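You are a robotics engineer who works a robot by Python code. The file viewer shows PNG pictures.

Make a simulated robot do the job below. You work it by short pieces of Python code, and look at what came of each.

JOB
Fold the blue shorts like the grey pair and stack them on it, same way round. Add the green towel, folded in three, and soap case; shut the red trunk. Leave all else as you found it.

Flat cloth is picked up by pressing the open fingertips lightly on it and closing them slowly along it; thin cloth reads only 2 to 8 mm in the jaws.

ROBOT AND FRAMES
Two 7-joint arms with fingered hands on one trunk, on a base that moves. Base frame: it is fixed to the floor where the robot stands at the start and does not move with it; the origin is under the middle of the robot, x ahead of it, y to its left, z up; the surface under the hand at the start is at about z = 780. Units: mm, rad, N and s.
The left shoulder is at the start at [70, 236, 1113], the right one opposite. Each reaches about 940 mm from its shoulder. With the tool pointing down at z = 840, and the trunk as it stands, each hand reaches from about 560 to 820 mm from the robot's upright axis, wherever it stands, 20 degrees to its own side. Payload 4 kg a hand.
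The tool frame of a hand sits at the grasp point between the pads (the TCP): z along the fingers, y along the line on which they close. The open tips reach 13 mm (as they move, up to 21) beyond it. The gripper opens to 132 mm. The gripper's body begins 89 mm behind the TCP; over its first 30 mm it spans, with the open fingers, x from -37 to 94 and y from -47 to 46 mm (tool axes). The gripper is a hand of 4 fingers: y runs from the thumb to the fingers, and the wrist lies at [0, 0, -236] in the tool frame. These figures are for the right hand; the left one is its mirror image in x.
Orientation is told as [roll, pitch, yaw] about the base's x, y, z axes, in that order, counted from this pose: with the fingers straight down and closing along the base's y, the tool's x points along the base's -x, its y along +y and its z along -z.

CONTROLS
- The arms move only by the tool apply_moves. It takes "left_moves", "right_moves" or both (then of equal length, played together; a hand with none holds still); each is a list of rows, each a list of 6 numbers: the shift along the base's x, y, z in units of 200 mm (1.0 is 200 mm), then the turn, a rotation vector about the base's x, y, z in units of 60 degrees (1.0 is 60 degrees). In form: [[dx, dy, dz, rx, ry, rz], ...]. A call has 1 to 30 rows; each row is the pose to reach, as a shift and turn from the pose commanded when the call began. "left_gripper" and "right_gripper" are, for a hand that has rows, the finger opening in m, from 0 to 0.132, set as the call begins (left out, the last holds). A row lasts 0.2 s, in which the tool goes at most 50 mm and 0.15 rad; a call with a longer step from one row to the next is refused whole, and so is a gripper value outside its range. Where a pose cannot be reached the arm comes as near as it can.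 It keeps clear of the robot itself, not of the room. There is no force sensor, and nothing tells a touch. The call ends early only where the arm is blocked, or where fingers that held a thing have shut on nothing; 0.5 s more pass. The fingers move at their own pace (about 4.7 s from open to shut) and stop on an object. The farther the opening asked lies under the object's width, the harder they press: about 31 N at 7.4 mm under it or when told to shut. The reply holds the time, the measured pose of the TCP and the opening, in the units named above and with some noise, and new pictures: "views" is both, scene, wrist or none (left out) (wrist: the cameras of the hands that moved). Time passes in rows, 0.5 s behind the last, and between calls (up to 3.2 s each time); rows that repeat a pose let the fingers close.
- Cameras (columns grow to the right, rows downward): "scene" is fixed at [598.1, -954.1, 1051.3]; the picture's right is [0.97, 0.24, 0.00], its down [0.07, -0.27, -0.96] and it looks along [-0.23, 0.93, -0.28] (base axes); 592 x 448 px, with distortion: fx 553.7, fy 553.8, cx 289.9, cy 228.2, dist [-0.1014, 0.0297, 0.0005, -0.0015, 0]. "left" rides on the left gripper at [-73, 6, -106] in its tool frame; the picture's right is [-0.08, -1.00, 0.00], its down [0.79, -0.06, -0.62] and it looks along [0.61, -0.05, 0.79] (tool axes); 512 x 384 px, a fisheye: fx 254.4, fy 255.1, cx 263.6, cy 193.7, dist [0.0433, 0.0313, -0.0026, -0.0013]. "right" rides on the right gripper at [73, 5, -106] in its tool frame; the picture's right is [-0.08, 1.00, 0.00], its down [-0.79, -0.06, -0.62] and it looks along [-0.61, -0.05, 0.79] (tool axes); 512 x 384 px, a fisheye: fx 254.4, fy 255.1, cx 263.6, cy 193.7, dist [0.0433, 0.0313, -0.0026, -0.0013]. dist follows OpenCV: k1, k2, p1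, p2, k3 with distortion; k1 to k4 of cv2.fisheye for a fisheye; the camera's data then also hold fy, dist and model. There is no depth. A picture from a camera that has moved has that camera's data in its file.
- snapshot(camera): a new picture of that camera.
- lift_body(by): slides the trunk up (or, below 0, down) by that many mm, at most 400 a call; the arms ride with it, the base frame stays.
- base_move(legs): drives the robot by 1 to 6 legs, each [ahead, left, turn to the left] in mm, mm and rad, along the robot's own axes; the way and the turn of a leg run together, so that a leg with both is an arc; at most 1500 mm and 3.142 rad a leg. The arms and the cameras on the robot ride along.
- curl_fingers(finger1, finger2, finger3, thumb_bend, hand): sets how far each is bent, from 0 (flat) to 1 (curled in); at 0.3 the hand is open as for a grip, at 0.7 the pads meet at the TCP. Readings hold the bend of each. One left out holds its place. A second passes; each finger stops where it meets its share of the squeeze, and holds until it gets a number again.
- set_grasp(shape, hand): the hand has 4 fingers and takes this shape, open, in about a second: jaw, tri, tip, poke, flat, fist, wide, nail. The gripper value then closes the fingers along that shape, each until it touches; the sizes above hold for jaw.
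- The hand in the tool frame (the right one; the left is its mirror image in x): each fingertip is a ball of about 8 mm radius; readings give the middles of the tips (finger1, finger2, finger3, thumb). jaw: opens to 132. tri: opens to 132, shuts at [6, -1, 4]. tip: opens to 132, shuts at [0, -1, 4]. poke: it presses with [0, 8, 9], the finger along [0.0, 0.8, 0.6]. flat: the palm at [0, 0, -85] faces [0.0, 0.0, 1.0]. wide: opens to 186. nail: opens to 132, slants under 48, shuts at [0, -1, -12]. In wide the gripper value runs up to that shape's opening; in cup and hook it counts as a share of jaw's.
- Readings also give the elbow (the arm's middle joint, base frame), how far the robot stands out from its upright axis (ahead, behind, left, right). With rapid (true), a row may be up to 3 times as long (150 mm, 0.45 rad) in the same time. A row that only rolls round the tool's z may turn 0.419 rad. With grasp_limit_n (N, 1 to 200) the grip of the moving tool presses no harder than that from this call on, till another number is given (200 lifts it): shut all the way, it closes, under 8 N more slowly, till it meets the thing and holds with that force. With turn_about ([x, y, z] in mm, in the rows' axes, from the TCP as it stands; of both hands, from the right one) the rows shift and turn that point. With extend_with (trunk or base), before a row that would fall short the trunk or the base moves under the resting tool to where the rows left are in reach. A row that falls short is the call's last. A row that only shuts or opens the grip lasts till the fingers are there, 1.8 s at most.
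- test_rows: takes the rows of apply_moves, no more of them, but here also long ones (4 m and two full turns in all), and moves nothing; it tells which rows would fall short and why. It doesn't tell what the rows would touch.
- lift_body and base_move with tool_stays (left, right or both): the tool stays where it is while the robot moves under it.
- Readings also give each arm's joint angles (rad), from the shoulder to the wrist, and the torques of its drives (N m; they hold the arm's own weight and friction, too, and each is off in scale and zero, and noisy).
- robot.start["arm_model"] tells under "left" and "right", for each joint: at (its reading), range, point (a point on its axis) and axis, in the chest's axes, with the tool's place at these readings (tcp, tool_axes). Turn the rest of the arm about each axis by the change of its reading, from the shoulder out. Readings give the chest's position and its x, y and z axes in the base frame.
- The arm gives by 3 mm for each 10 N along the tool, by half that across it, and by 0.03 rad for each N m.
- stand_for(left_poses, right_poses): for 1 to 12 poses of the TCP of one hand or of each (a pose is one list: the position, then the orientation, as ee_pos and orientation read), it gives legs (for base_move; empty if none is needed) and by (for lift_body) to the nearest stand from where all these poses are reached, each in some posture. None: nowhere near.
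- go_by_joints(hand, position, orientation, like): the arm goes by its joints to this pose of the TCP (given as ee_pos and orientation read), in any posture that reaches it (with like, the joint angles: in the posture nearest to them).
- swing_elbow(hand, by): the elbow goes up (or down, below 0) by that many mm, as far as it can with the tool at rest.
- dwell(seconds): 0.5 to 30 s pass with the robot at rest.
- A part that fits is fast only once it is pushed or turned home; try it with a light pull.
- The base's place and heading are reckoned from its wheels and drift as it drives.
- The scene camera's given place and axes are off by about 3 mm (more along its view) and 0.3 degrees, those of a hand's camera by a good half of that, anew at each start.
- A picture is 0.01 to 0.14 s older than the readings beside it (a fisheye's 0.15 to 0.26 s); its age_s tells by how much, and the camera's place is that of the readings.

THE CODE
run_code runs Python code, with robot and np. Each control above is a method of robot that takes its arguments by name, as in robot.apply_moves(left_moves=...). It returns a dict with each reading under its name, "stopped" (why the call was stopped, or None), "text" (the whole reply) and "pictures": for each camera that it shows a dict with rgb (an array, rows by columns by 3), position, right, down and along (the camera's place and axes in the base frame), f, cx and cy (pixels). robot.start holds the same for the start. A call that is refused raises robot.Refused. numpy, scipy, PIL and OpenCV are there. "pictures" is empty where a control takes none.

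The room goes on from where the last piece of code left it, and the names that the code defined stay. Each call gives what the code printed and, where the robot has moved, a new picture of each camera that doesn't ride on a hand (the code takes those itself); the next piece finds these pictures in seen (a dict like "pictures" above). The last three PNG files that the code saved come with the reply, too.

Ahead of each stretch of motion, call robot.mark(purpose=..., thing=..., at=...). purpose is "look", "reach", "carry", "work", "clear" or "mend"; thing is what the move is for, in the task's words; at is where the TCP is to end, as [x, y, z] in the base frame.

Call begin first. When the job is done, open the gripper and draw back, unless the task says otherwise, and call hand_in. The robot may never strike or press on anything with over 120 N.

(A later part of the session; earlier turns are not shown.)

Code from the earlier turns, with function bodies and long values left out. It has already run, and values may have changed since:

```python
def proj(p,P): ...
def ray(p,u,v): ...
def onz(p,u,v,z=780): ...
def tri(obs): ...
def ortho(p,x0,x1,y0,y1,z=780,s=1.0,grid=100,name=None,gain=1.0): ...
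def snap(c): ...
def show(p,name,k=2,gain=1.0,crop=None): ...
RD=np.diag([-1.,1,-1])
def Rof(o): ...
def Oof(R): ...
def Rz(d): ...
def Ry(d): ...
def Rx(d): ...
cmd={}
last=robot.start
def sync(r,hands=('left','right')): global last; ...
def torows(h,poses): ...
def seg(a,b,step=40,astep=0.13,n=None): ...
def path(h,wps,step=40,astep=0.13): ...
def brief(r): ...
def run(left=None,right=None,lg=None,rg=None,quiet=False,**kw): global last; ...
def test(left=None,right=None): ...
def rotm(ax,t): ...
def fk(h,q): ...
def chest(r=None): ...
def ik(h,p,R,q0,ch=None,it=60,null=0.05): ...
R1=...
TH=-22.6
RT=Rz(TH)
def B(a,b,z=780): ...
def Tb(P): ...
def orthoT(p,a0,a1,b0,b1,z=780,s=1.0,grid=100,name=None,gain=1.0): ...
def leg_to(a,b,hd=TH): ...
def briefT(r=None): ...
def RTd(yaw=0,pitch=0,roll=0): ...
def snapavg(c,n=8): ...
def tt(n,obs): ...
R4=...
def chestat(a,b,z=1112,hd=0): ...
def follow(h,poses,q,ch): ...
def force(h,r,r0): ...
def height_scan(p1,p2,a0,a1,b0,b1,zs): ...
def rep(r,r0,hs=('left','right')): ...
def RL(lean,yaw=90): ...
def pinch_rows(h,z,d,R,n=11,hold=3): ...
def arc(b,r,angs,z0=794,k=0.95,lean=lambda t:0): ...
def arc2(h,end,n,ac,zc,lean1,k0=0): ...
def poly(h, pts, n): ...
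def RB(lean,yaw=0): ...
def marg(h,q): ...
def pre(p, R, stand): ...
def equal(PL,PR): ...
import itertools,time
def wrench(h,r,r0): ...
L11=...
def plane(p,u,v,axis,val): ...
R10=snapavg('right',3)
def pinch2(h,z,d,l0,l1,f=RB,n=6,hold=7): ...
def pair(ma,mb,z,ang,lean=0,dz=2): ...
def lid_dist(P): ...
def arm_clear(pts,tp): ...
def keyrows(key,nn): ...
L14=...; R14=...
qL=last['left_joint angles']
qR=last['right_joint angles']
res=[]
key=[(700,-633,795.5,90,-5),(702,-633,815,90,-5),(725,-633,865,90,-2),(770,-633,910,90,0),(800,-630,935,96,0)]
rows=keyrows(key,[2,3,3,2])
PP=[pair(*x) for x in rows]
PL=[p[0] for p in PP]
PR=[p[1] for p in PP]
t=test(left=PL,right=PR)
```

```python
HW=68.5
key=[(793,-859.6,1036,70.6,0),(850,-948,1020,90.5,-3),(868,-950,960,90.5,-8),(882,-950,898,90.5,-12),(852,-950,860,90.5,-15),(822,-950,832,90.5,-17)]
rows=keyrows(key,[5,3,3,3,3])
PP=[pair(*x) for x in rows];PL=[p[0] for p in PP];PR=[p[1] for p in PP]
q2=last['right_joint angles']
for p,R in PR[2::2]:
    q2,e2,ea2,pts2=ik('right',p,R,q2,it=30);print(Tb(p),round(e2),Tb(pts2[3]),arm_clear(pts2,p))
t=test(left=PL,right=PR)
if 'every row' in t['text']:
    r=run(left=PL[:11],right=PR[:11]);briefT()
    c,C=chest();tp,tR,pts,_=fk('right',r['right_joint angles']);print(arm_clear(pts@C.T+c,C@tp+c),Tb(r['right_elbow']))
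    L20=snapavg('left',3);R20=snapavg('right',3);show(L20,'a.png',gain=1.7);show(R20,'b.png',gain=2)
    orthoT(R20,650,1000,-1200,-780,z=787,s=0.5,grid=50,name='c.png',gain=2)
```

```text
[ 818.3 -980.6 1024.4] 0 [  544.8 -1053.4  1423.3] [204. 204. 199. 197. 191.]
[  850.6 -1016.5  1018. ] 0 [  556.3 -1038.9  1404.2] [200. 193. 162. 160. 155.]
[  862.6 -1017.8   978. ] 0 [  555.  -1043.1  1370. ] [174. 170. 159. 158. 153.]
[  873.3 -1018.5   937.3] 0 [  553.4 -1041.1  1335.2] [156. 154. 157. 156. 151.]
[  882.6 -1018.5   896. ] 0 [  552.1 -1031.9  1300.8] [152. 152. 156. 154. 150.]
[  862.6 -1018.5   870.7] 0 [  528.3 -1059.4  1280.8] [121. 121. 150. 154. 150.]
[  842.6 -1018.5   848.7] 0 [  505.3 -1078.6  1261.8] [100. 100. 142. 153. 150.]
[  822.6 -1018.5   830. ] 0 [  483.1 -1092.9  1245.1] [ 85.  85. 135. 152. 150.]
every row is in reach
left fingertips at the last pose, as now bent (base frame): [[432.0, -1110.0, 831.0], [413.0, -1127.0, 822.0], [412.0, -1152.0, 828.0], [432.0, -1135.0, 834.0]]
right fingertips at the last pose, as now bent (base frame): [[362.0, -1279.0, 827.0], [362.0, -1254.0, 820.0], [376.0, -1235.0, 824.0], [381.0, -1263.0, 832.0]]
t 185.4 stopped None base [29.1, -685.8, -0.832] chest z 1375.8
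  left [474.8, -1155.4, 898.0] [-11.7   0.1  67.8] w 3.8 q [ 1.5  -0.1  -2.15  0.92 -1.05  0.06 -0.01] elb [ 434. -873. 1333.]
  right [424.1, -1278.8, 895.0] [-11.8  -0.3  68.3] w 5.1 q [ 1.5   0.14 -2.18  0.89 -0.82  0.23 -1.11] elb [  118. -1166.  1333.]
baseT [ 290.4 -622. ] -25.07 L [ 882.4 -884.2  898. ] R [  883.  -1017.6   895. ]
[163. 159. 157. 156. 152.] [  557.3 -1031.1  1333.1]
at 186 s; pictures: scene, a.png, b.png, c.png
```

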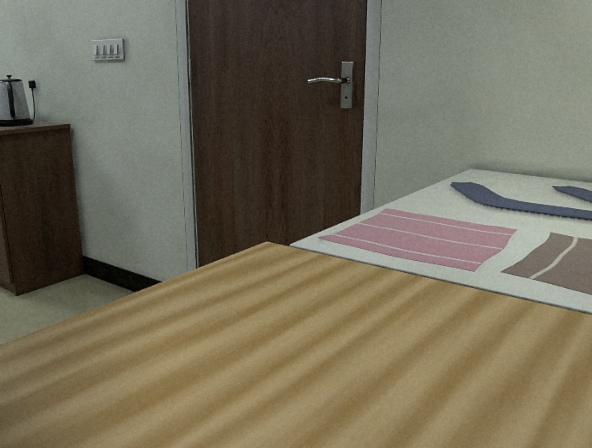

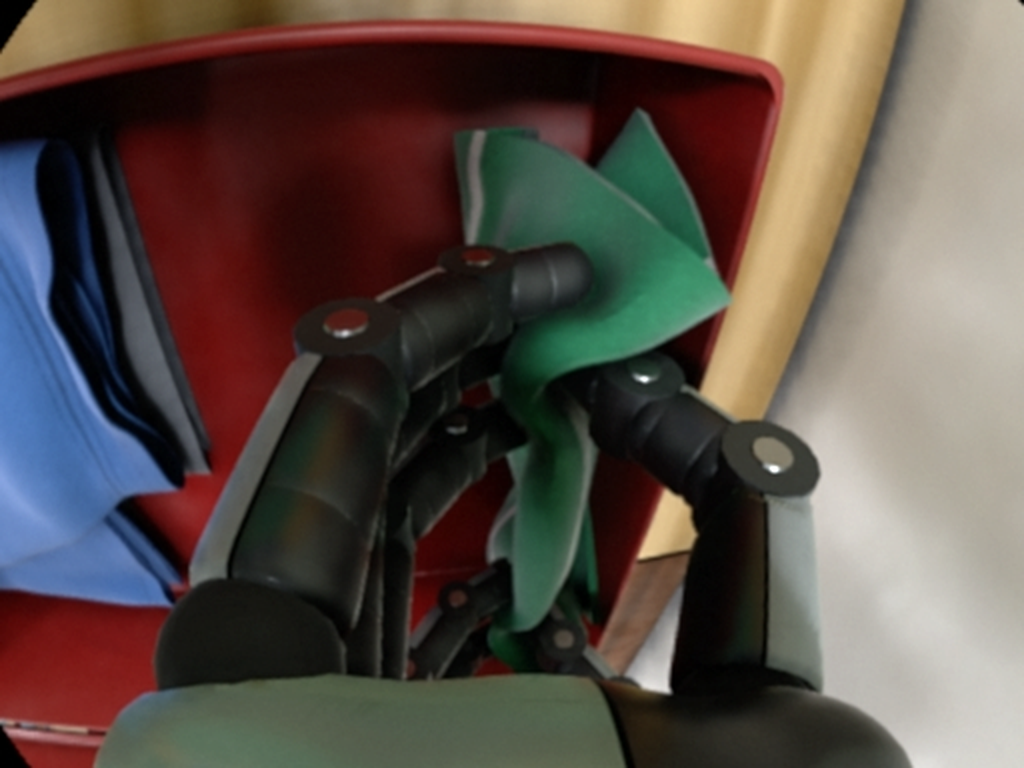

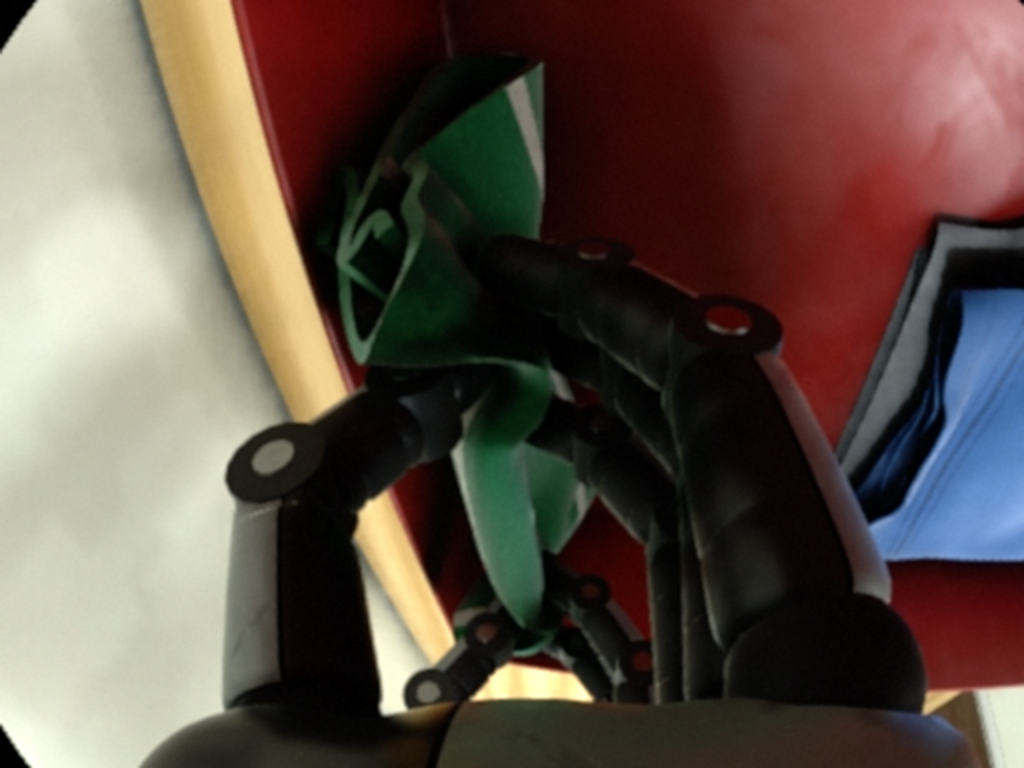

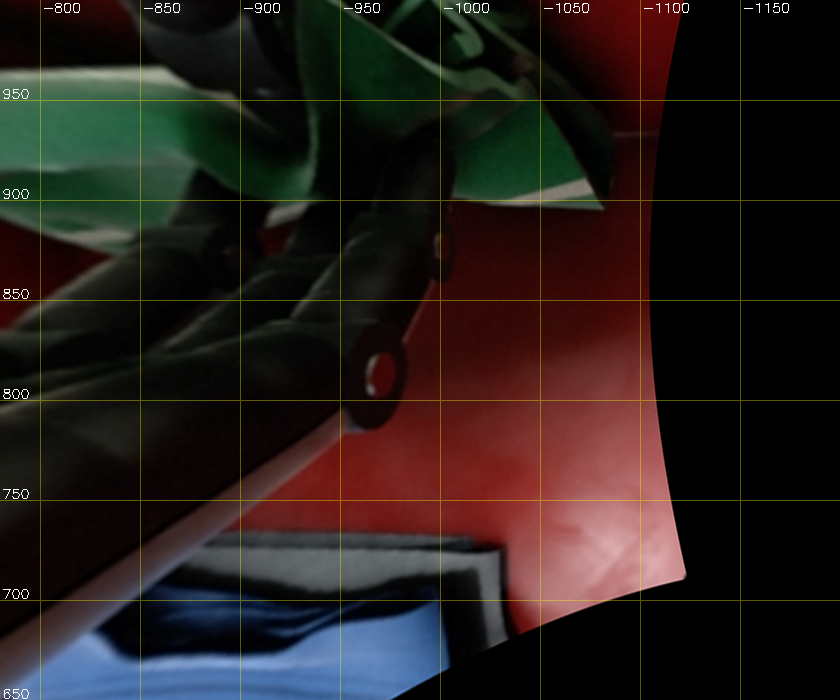

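```python
key=[(882,-950,898,90.5,-12),(872,-950,880,90.5,-13),(846,-950,853,90.5,-15),(818,-950,832,90.5,-17)]
rows=keyrows(key,[2,3,3])
PP=[pair(*x) for x in rows];PL=[p[0] for p in PP];PR=[p[1] for p in PP]
r=run(left=PL,right=PR);briefT()
c,C=chest();tp,tR,pts,_=fk('right',r['right_joint angles']);print(arm_clear(pts@C.T+c,C@tp+c),Tb(r['right_elbow']))
L20=snapavg('left',3);R20=snapavg('right',3);show(L20,'a.png',gain=1.7);show(R20,'b.png',gain=2)
orthoT(L20,650,1000,-1200,-780,z=790,s=0.5,grid=50,name='c.png',gain=2)
```

```text
t 187.7 stopped None base [29.1, -685.8, -0.832] chest z 1375.9
  left [414.4, -1130.7, 832.6] [-16.9   0.   67.8] w 3.8 q [ 1.34 -0.13 -2.1   1.01 -1.05 -0.24  0.09] elb [ 420. -869. 1282.]
  right [364.4, -1253.9, 829.7] [-16.8  -0.4  67.9] w 5.1 q [ 1.39  0.36 -2.12  1.2  -0.67 -0.08 -1.12] elb [   50. -1202.  1299.]
baseT [ 290.4 -622. ] -25.07 L [ 817.1 -884.6  832.6] R [  818.3 -1017.6   829.7]
[ 95.  95. 152. 155. 152.] [  508.  -1090.5  1299. ]
at 188 s; pictures: scene, a.png, b.png, c.png
```

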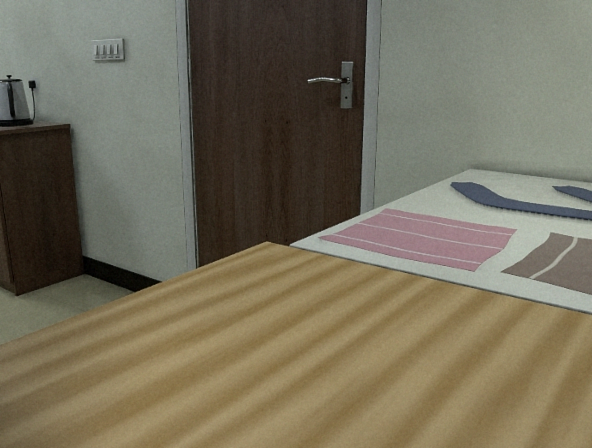

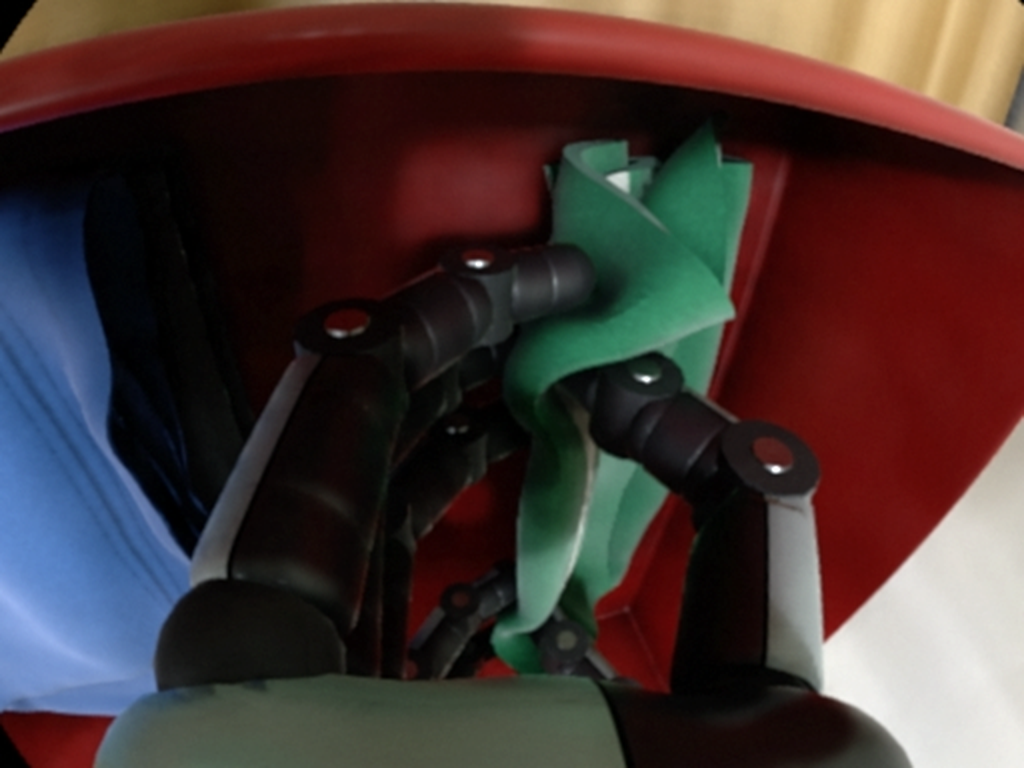

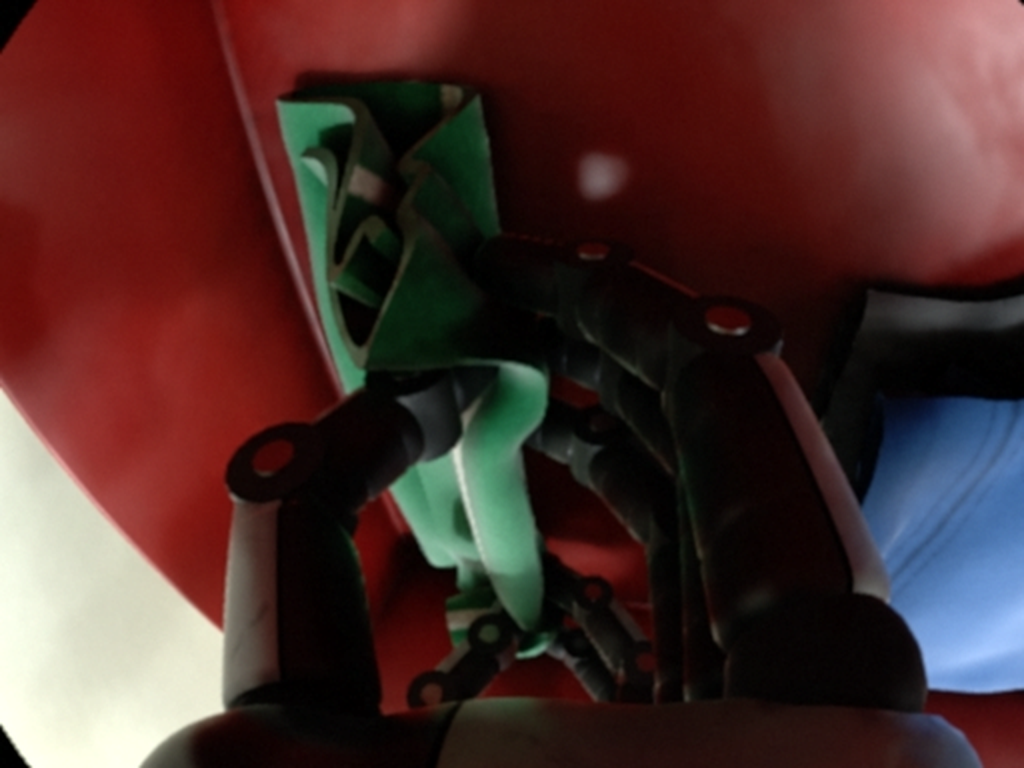

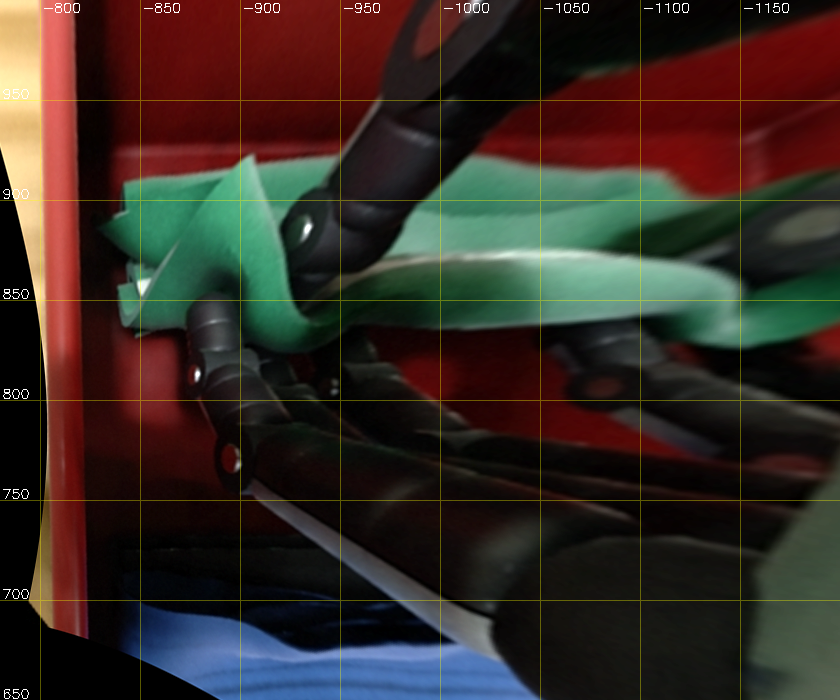

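```python
key=[(818,-950,832,90.5,-17),(812,-950,831,90.5,-13),(778,-950,830,90.5,-4),(775,-948,860,90.5,-2),(790,-930,960,90.5,0)]
rows=keyrows(key,[3,4,2,3])
PP=[pair(*x) for x in rows];PL=[p[0] for p in PP];PR=[p[1] for p in PP]
q2=last['right_joint angles']
for p,R in PR[2::2]:
    q2,e2,ea2,pts2=ik('right',p,R,q2,it=30,null=0.01);print(Tb(p),round(e2),Tb(pts2[3]),arm_clear(pts2,p))
t=test(left=PL,right=PR)
if 'every row' in t['text']:
    robot.mark(purpose='clear',thing='green towel',at=list(PL[-1][0]))
    r=run(left=PL,right=PR,lg=36,rg=36);briefT()
    L21=snapavg('left',3);R21=snapavg('right',3);show(L21,'a.png',gain=1.7);show(R21,'b.png',gain=2)
    orthoT(L21,600,1000,-1200,-780,z=792,s=0.5,grid=50,name='c.png',gain=2)
```

```text
[  812.6 -1018.5   829. ] 0 [  516.9 -1081.5  1293.5] [102. 102. 153. 152. 150.]
[  795.6 -1018.5   828.5] 0 [  519.2 -1078.1  1291.9] [105. 105. 154. 153. 150.]
[  778.6 -1018.5   828. ] 0 [  522.5 -1073.1  1289.8] [109. 109. 154. 153. 150.]
[  775.6 -1016.5   858. ] 0 [  523.5 -1077.8  1306.2] [110. 110. 157. 156. 151.]
[  785.6 -1004.5   924.7] 0 [  529.9 -1078.9  1344.2] [129. 129. 171. 170. 164.]
every row is in reach
left fingertips at the last pose, as now bent (base frame): [[411.0, -1080.0, 959.0], [390.0, -1096.0, 954.0], [389.0, -1120.0, 956.0], [410.0, -1104.0, 958.0]]
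right fingertips at the last pose, as now bent (base frame): [[339.0, -1248.0, 954.0], [337.0, -1223.0, 951.0], [354.0, -1205.0, 953.0], [360.0, -1232.0, 955.0]]
t 191.3 stopped None base [29.1, -685.8, -0.832] chest z 1376.1
  left [396.3, -1098.7, 959.3] [ 0.  -0.2 68. ] w 37.5 q [ 1.57  0.06 -1.93  1.3  -1.23  0.09  0.13] elb [ 480. -842. 1367.]
  right [345.6, -1225.8, 957.4] [-0.1 -0.2 68.1] w 37.0 q [ 1.63  0.29 -2.05  1.25 -1.14  0.19 -1.02] elb [   79. -1196.  1382.]
baseT [ 290.4 -622. ] -25.07 L [ 788.1 -862.   959.3] R [ 790.1 -998.9  957.4]
at 191 s; pictures: scene, a.png, b.png, c.png
```

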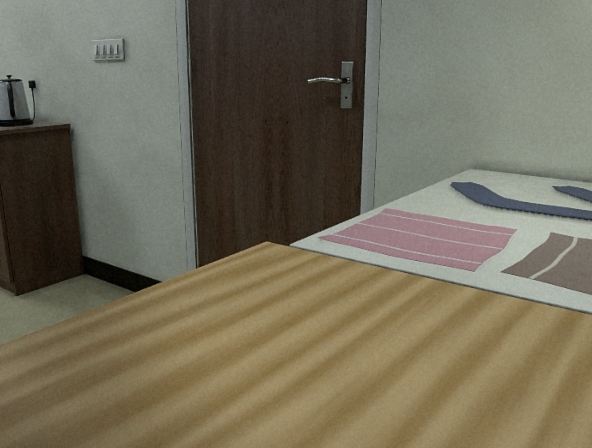

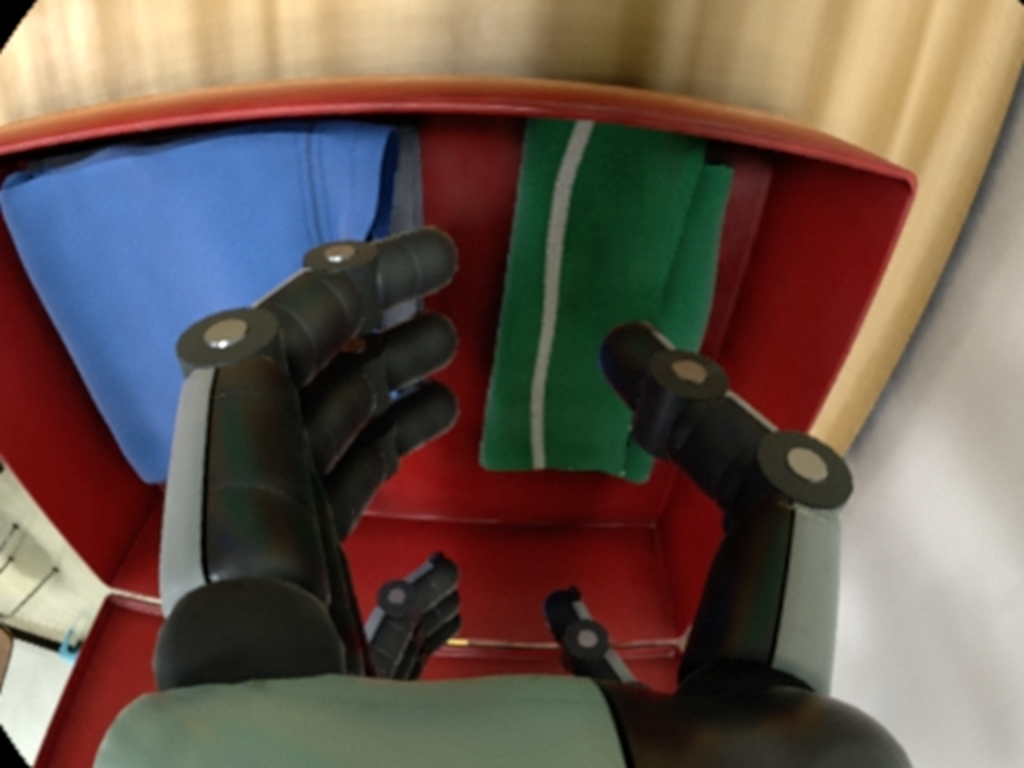

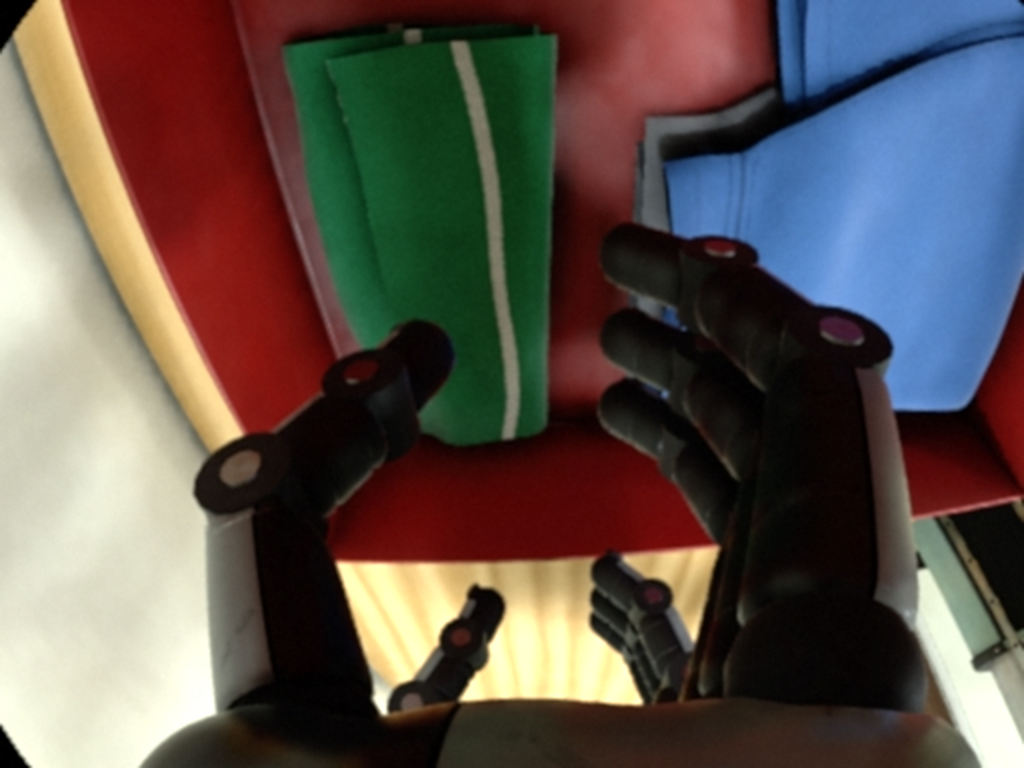

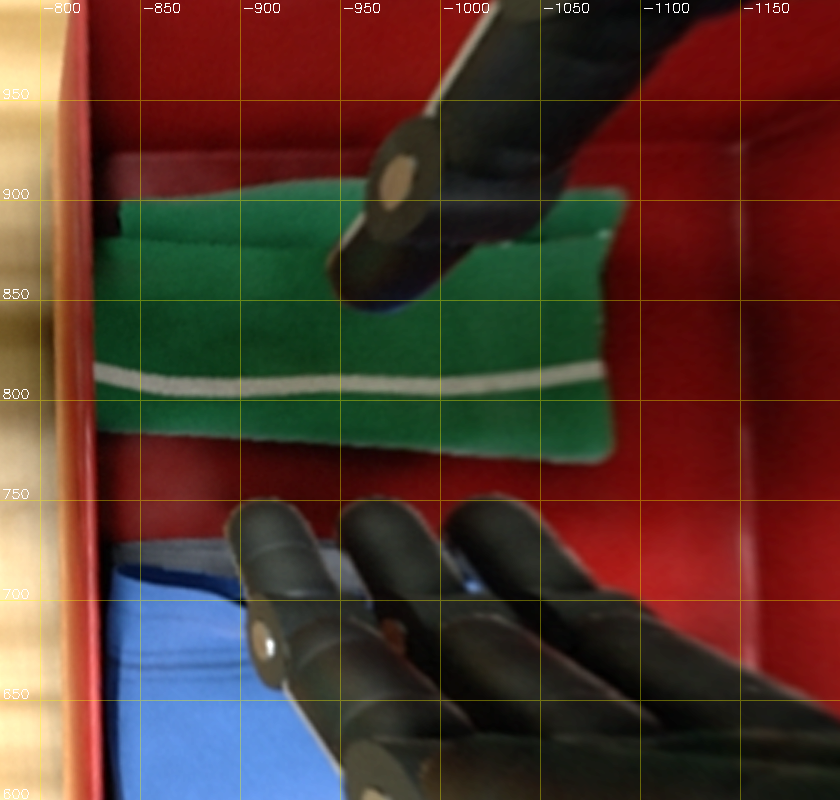

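```python
orthoT(R21,450,1000,-1200,-780,z=792,s=0.55,grid=50,name='a.png',gain=2)
show(R20,'b.png',k=6,gain=3,crop=(380,120,512,290))
show(L21,'c.png',k=6,gain=2.2,crop=(230,40,400,170))
tt('waist outer corner (top)',[(R21,668,162),(R14,) if False else (R20,880,398)])
tt('waist outer corner',[(R21,668,162),(L20,186,560)])
def pt(p,a,b,z):
    uv=proj(p,B(a,b,z));return (p,uv[0]*2,uv[1]*2)
tt('waist corner R21/R14',[(R21,668,162),pt(R14,738,-1008,803)])
tt('waist centre corner L21/L14',[(L21,392,128),pt(L14,741,-838,803)])
tt('waist mid R20b/L14',[pt(L20,675,-930,790),pt(L14,728,-925,803)])
```

```text
waist outer corner (top) [  724.4 -1013.4   820.8] [np.float64(2.0), np.float64(3.7)]
waist outer corner [  698.2 -1001.7   792.7] [np.float64(15.9), np.float64(19.4)]
waist corner R21/R14 [  723.3 -1014.8   823.3] [np.float64(0.1), np.float64(0.1)]
waist centre corner L21/L14 [ 723.2 -833.   826.5] [np.float64(1.4), np.float64(1.1)]
waist mid R20b/L14 [ 704.1 -904.9  831.1] [np.float64(13.2), np.float64(5.6)]
at 191 s; pictures: a.png, b.png, c.png
```

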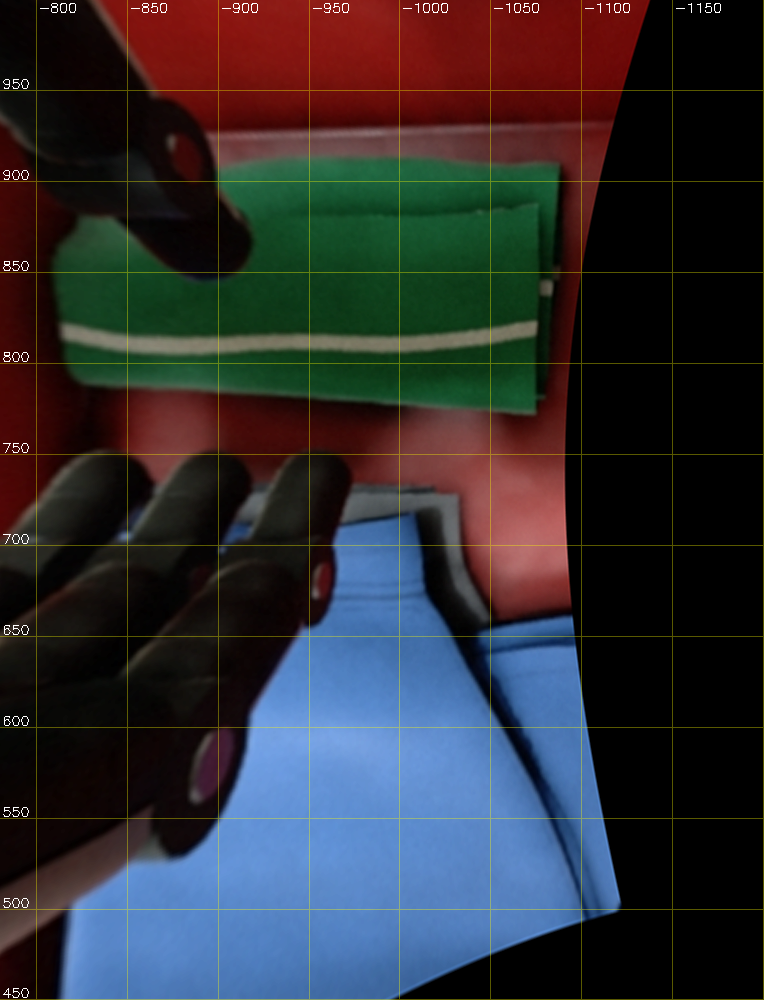

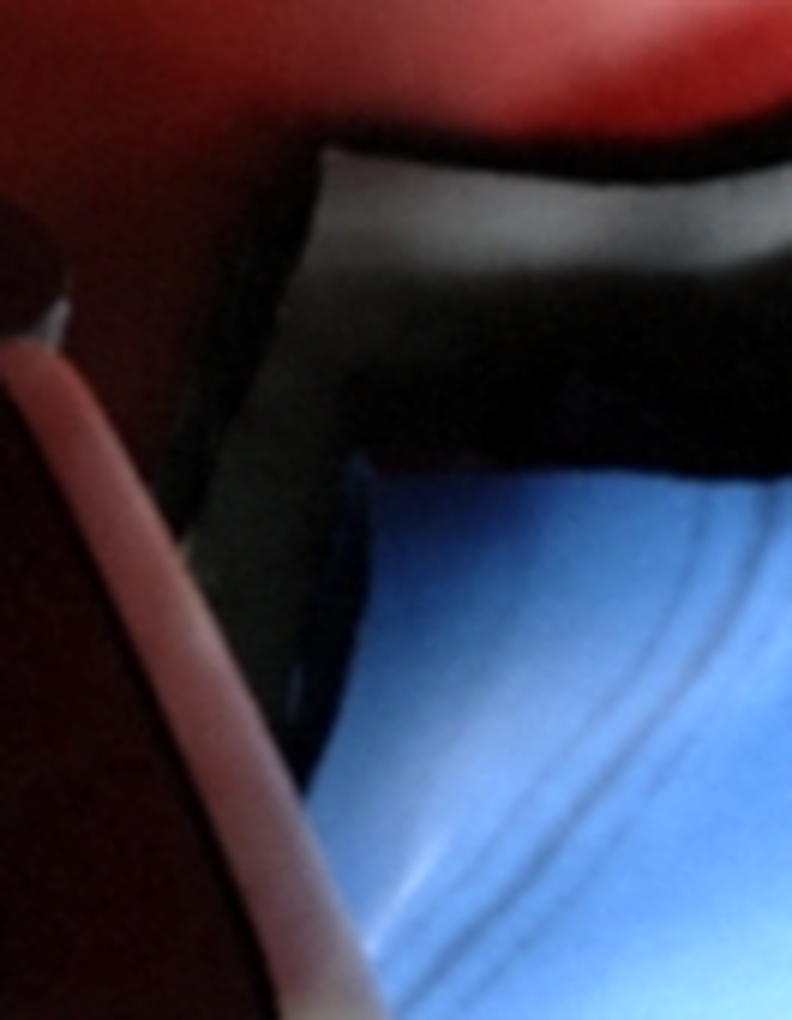

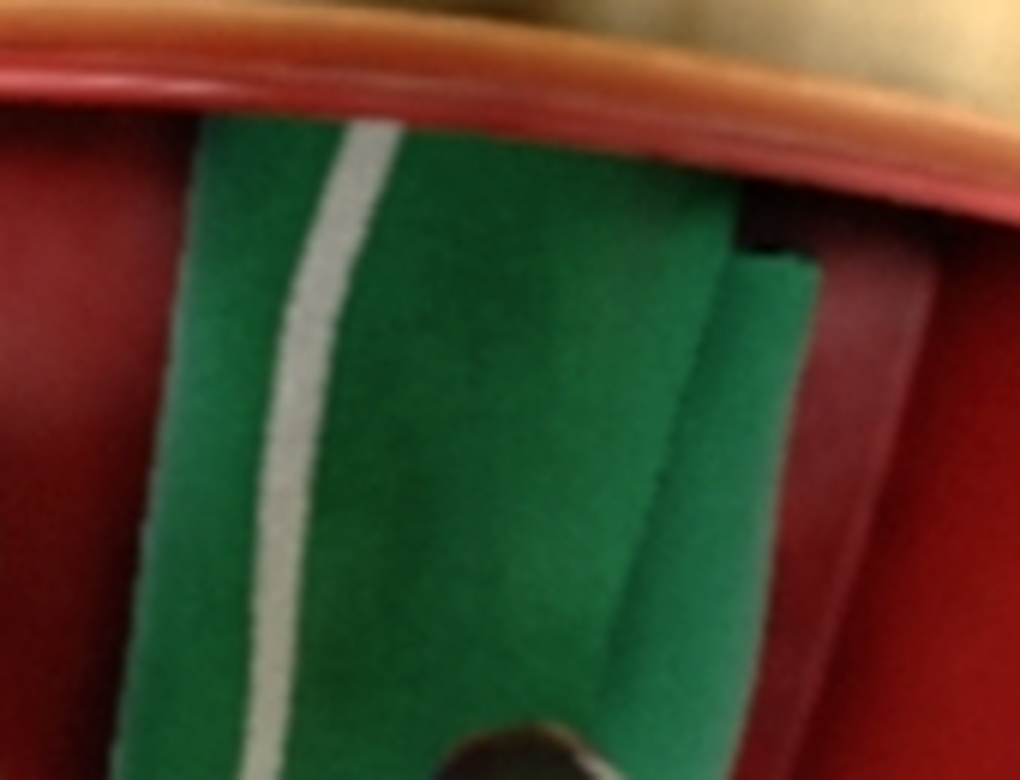

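```python
qL=last['left_joint angles'];qR=last['right_joint angles']
res=[]
for hand,yaw in (('right',90),('right',-90),('left',90)):
  for A,Bb,hd,zc in itertools.product((150,200,250),(-620,-700,-780,-860),(-10,-25,-40),(1274,1375)):
    ch=chestat(A,Bb,zc,hd);mm=9;cl=999;ok=True
    q=np.array(qR if hand=='right' else qL)
    if yaw==-90: q[6]=2.0
    for p in [B(720,-1050,960),B(720,-1108,810)]:
        q,e,ea,pts=ik(hand,p,RT@Rx(-22)@Rz(yaw)@RD,q,ch,it=40)
        if e>2: ok=False;break
        mm=min(mm,marg(hand,q));cl=min(cl,arm_clear(pts,p)[:3].min())
    if ok: res.append((min(cl,130),mm,hand,yaw,A,Bb,hd,zc))
res.sort(reverse=True)
for hand,yaw in (('right',90),('right',-90),('left',90)):
    for x in [x for x in res if x[2]==hand and x[3]==yaw][:6]: print(x)
print(np.round(RT.T@(RT@Rx(-22)@Rz(90)@RD)[:,2],2))
tt('soap top far-left',[(R1,340,41),(R4,697,480)])
tt('soap',[(R10,531,180),(R4,580,470)])
orthoT(R10,370,520,-740,-540,z=815,s=0.25,grid=20,name='a.png',gain=1.2)
orthoT(L11,370,520,-740,-540,z=815,s=0.25,grid=20,name='b.png',gain=1.2)
orthoT(R4,370,520,-740,-540,z=815,s=0.25,grid=20,name='c.png',gain=1.2)
```

```text
(130, 0.18, 'right', 90, 250, -620, -25, 1375)
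(130, 0.17, 'right', 90, 200, -620, -25, 1375)
(130, 0.17, 'right', 90, 150, -620, -10, 1375)
(130, 0.16, 'right', 90, 250, -620, -40, 1274)
(130, 0.15, 'right', 90, 200, -620, -25, 1274)
(130, 0.15, 'right', 90, 200, -700, -25, 1375)
(130, 0.16, 'right', -90, 250, -620, -25, 1375)
(130, 0.16, 'right', -90, 200, -620, -25, 1375)
(130, 0.15, 'right', -90, 250, -620, -40, 1274)
(130, 0.15, 'right', -90, 150, -620, -10, 1375)
(130, 0.14, 'right', -90, 200, -620, -25, 1274)
(130, 0.14, 'right', -90, 200, -700, -25, 1375)
(130, 0.57, 'left', 90, 200, -860, -40, 1375)
(130, 0.57, 'left', 90, 150, -860, -40, 1375)
(130, 0.56, 'left', 90, 150, -780, -40, 1375)
(130, 0.55, 'left', 90, 200, -780, -40, 1375)
(130, 0.55, 'left', 90, 150, -860, -25, 1375)
(130, 0.54, 'left', 90, 200, -700, -40, 1375)
[ 0.   -0.37 -0.93]
soap top far-left [ 462.5 -588.8  807.4] [np.float64(1.8), np.float64(1.6)]
soap [ 474.5 -688.5  804.8] [np.float64(1.7), np.float64(1.3)]
at 191 s; pictures: a.png, b.png, c.png
```

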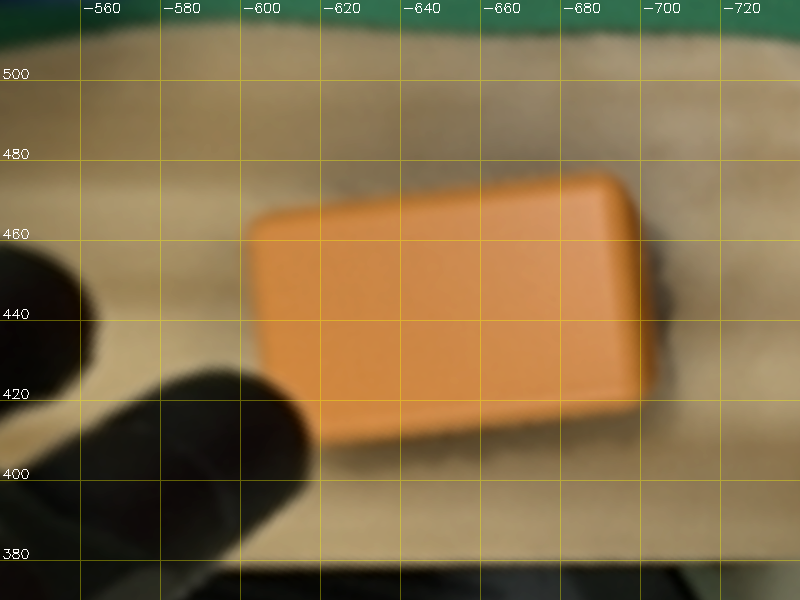

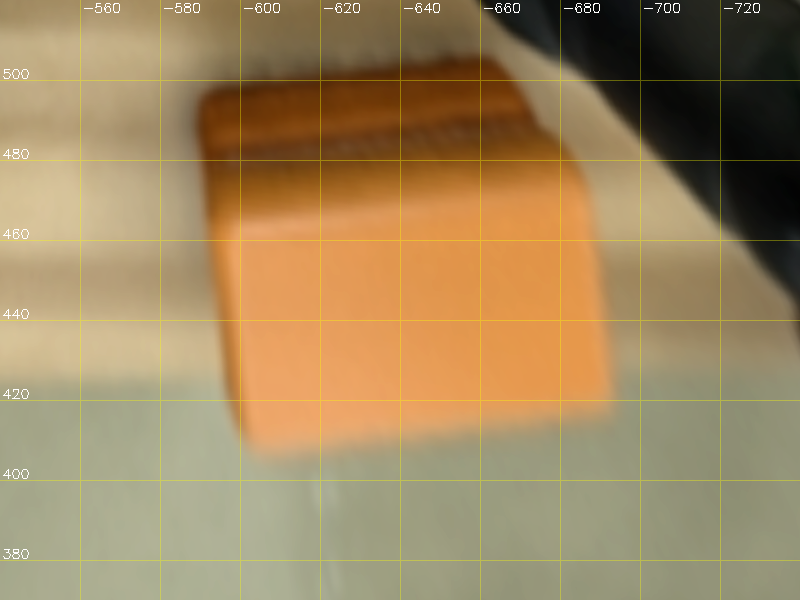

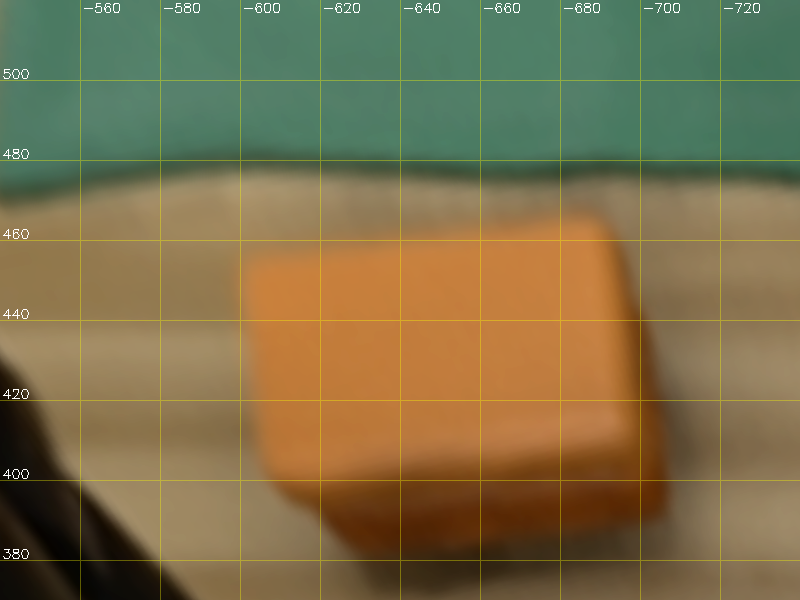

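```python
res=[]
def RS(lean,yaw=0): return RT@Rz(yaw)@Rx(lean)@Rz(90)@RD
for A,Bb,hd,zc in itertools.product((90,120,150,180),(-500,-540,-580,-620),(-8,-16,-24),(1274,1375)):
    ch=chestat(A,Bb,zc,hd);mm=9;cl=999;ok=True
    q=np.array(qR)
    for p,R in [(B(720,-1050,960),RS(-22)),(B(720,-1112,810),RS(-22)),(B(441,-650,900),RS(-22,6)),(B(441,-650,803),RS(-22,6))]:
        q,e,ea,pts=ik('right',p,R,q,ch,it=40)
        if e>2: ok=False;break
        mm=min(mm,marg('right',q));cl=min(cl,arm_clear(pts,p)[:3].min())
    if ok: res.append((mm,cl,A,Bb,hd,zc))
res.sort(reverse=True)
for x in res[:12]: print(x)
```

```text
(0.14, np.float64(148.0), 180, -500, -16, 1274)
(0.13, np.float64(148.0), 180, -500, -8, 1375)
(0.13, np.float64(148.0), 150, -540, -8, 1375)
(0.12, np.float64(148.0), 180, -500, -8, 1274)
(0.12, np.float64(148.0), 180, -540, -8, 1375)
(0.12, np.float64(148.0), 180, -540, -8, 1274)
(0.12, np.float64(148.0), 150, -500, -8, 1274)
(0.12, np.float64(148.0), 150, -540, -8, 1274)
(0.12, np.float64(148.0), 120, -540, -8, 1274)
(0.12, np.float64(148.0), 120, -580, -8, 1274)
(0.1, np.float64(148.0), 150, -540, -16, 1274)
(0.1, np.float64(148.0), 150, -580, -8, 1375)
at 191 s; pictures: none, as the robot has not moved
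```

```python
st=(150,-545,-8)
robot.mark(purpose='reach',thing='soap case',at=list(B(441,-650,803)))
r=robot.base_move(legs=[leg_to(st[0],st[1],TH+st[2])]);sync(r);briefT()
R22=snapavg('right',4);L22=snapavg('left',4)
PL=seg(cmd['left'],(B(600,-270,1000),RL(0,85)),n=10)
PR=poly('right',[((520,-680,940),RS(-14,9)),((441,-632,870),RS(-22,6))],[7,4])
PL,PR=equal(PL,PR)
print([round(np.linalg.norm(a[0]-b[0])) for a,b in zip(PL,PR)])
t=test(left=PL,right=PR)
if 'every row' in t['text']:
    r=run(left=PL,right=PR,rg=88);briefT()
    R23=snapavg('right',3);show(R23,'a.png',gain=1.3)
    orthoT(R23,370,520,-740,-540,z=811,s=0.25,grid=20,name='b.png',gain=1.2)
    orthoT(L22,450,1000,-1200,-780,z=800,s=0.55,grid=50,name='c.png',gain=2)
```

```text
baseT [ 155.4 -544.7] -8.57 L [ 699.3 -632.3  959.8] R [ 740.3 -762.5  957.8]
[156, 180, 206, 234, 263, 294, 324, 354, 384, 415, 416]
every row is in reach
left fingertips at the last pose, as now bent (base frame): [[438.0, -448.0, 995.0], [428.0, -469.0, 995.0], [418.0, -489.0, 995.0], [476.0, -494.0, 997.0]]
right fingertips at the last pose, as now bent (base frame): [[133.0, -769.0, 874.0], [139.0, -748.0, 865.0], [145.0, -728.0, 856.0], [191.0, -763.0, 867.0]]
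t 196.7 stopped None base [-65.8, -562.8, -0.544] chest z 1376.5
  left [451.3, -479.6, 999.4] [ 0.4  0.1 62.3] w 37.5 q [ 1.81  1.17 -2.08  2.16 -1.28 -0.08 -0.56] elb [ 411. -214. 1400.]
  right [165.0, -754.1, 869.4] [-0.1 22.  73.5] w 87.5 q [ 1.46 -0.26 -2.25  1.86 -1.34 -0.17  0.32] elb [ 208. -872. 1322.]
baseT [ 155.5 -544.9] -8.57 L [ 601.  -269.3  999.4] R [ 442.1 -632.8  869.4]
at 197 s; pictures: scene, a.png, b.png, c.png
```

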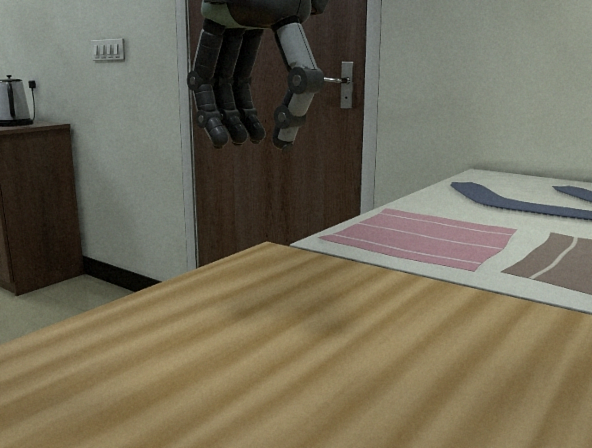

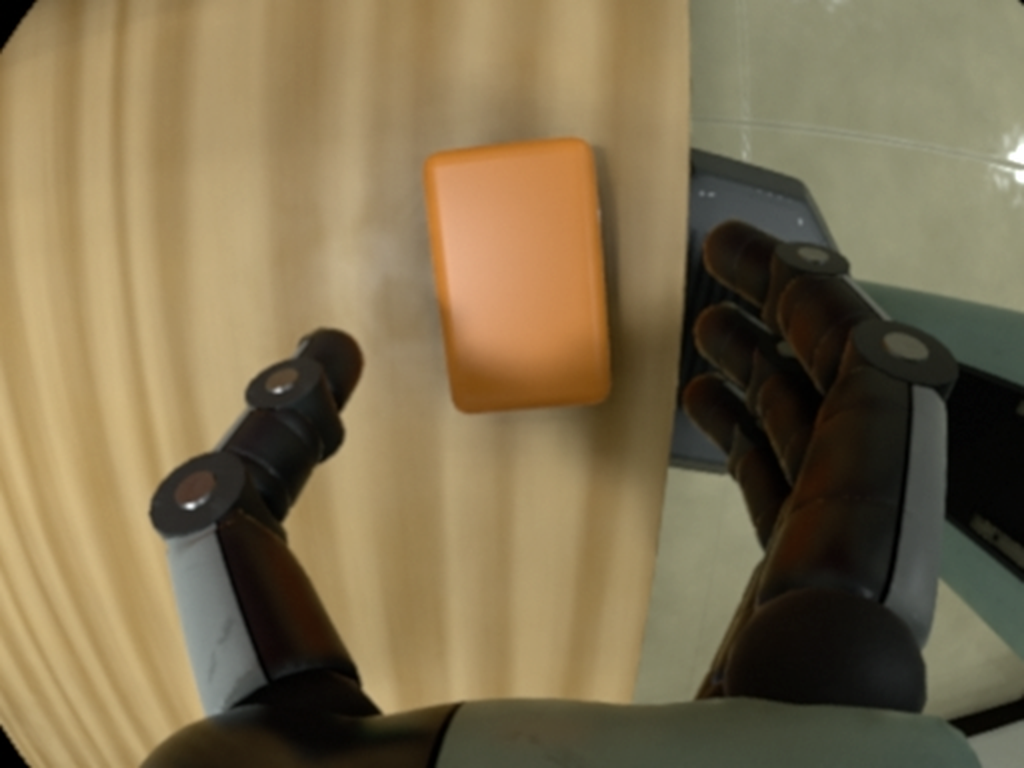

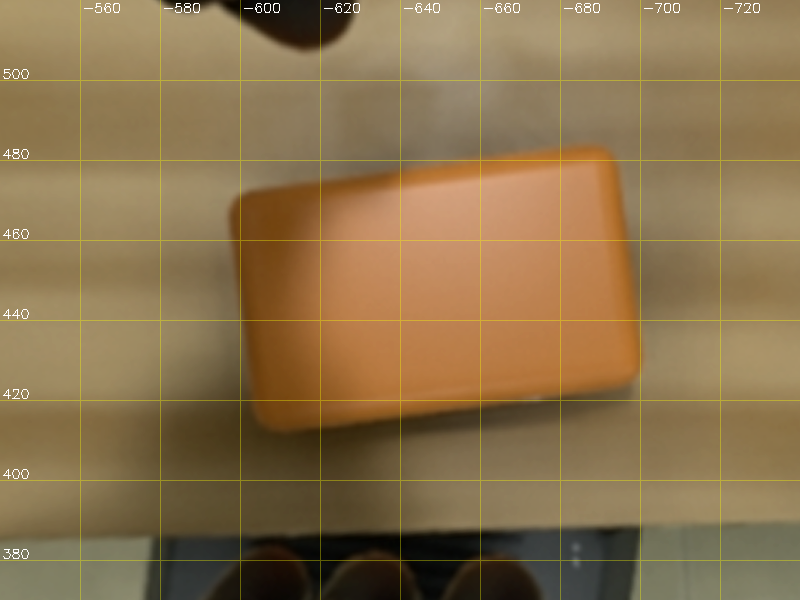

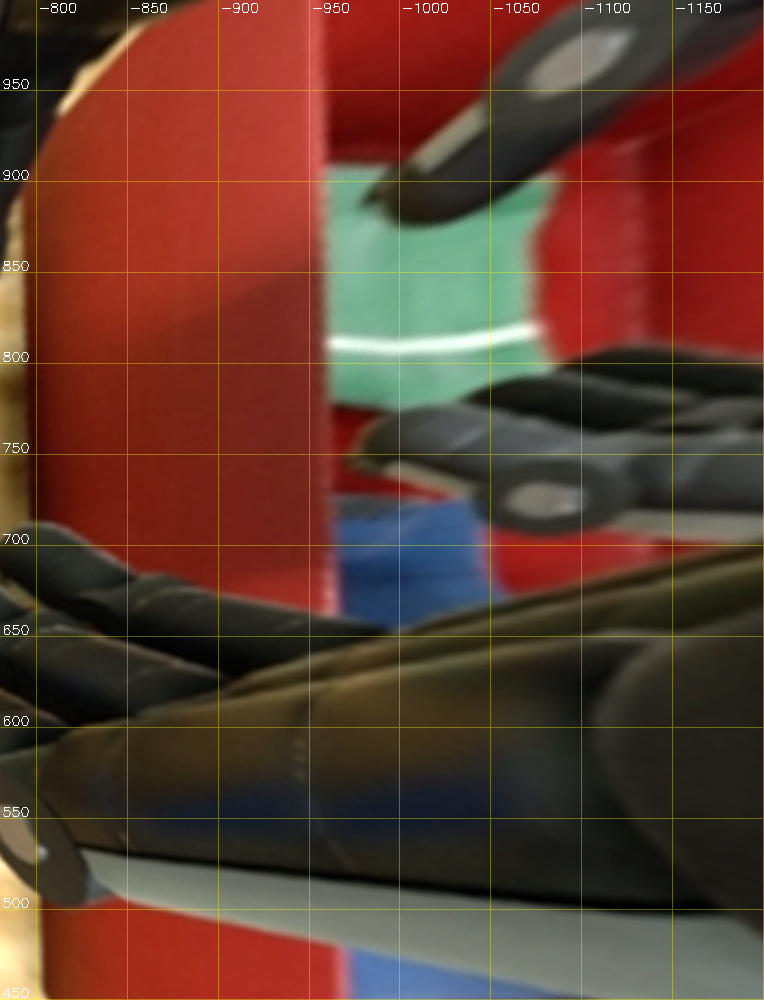

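```python
PR=path('right',[(B(448,-643,815),RS(-22,7),18),(B(448,-644,804),RS(-22,7),6)])
t=test(right=PR)
if 'every row' in t['text']:
    r=run(right=PR,quiet=True);r0=r
    r=run(right=[cmd['right']]*2,rg=0,grasp_limit_n=10,quiet=True);rep(r,r0,['right'])
    R24=snapavg('right',3);show(R24,'a.png',gain=1.3)
```

```text
every row is in reach
right fingertips at the last pose, as now bent (base frame): [[110.0, -776.0, 808.0], [116.0, -756.0, 799.0], [123.0, -735.0, 790.0], [217.0, -783.0, 800.0]]
right [ 448.7 -644.4  803.7] cmd [ 448. -644.  804.] F [-0.4 -0.5 -1.2] w 55.9 tips [[23.6, 33.6, 4.8], [-0.3, 34.1, 5.0], [-23.0, 32.6, 5.5], [0.3, -38.9, 3.1]]
at 201 s; pictures: scene, a.png
```

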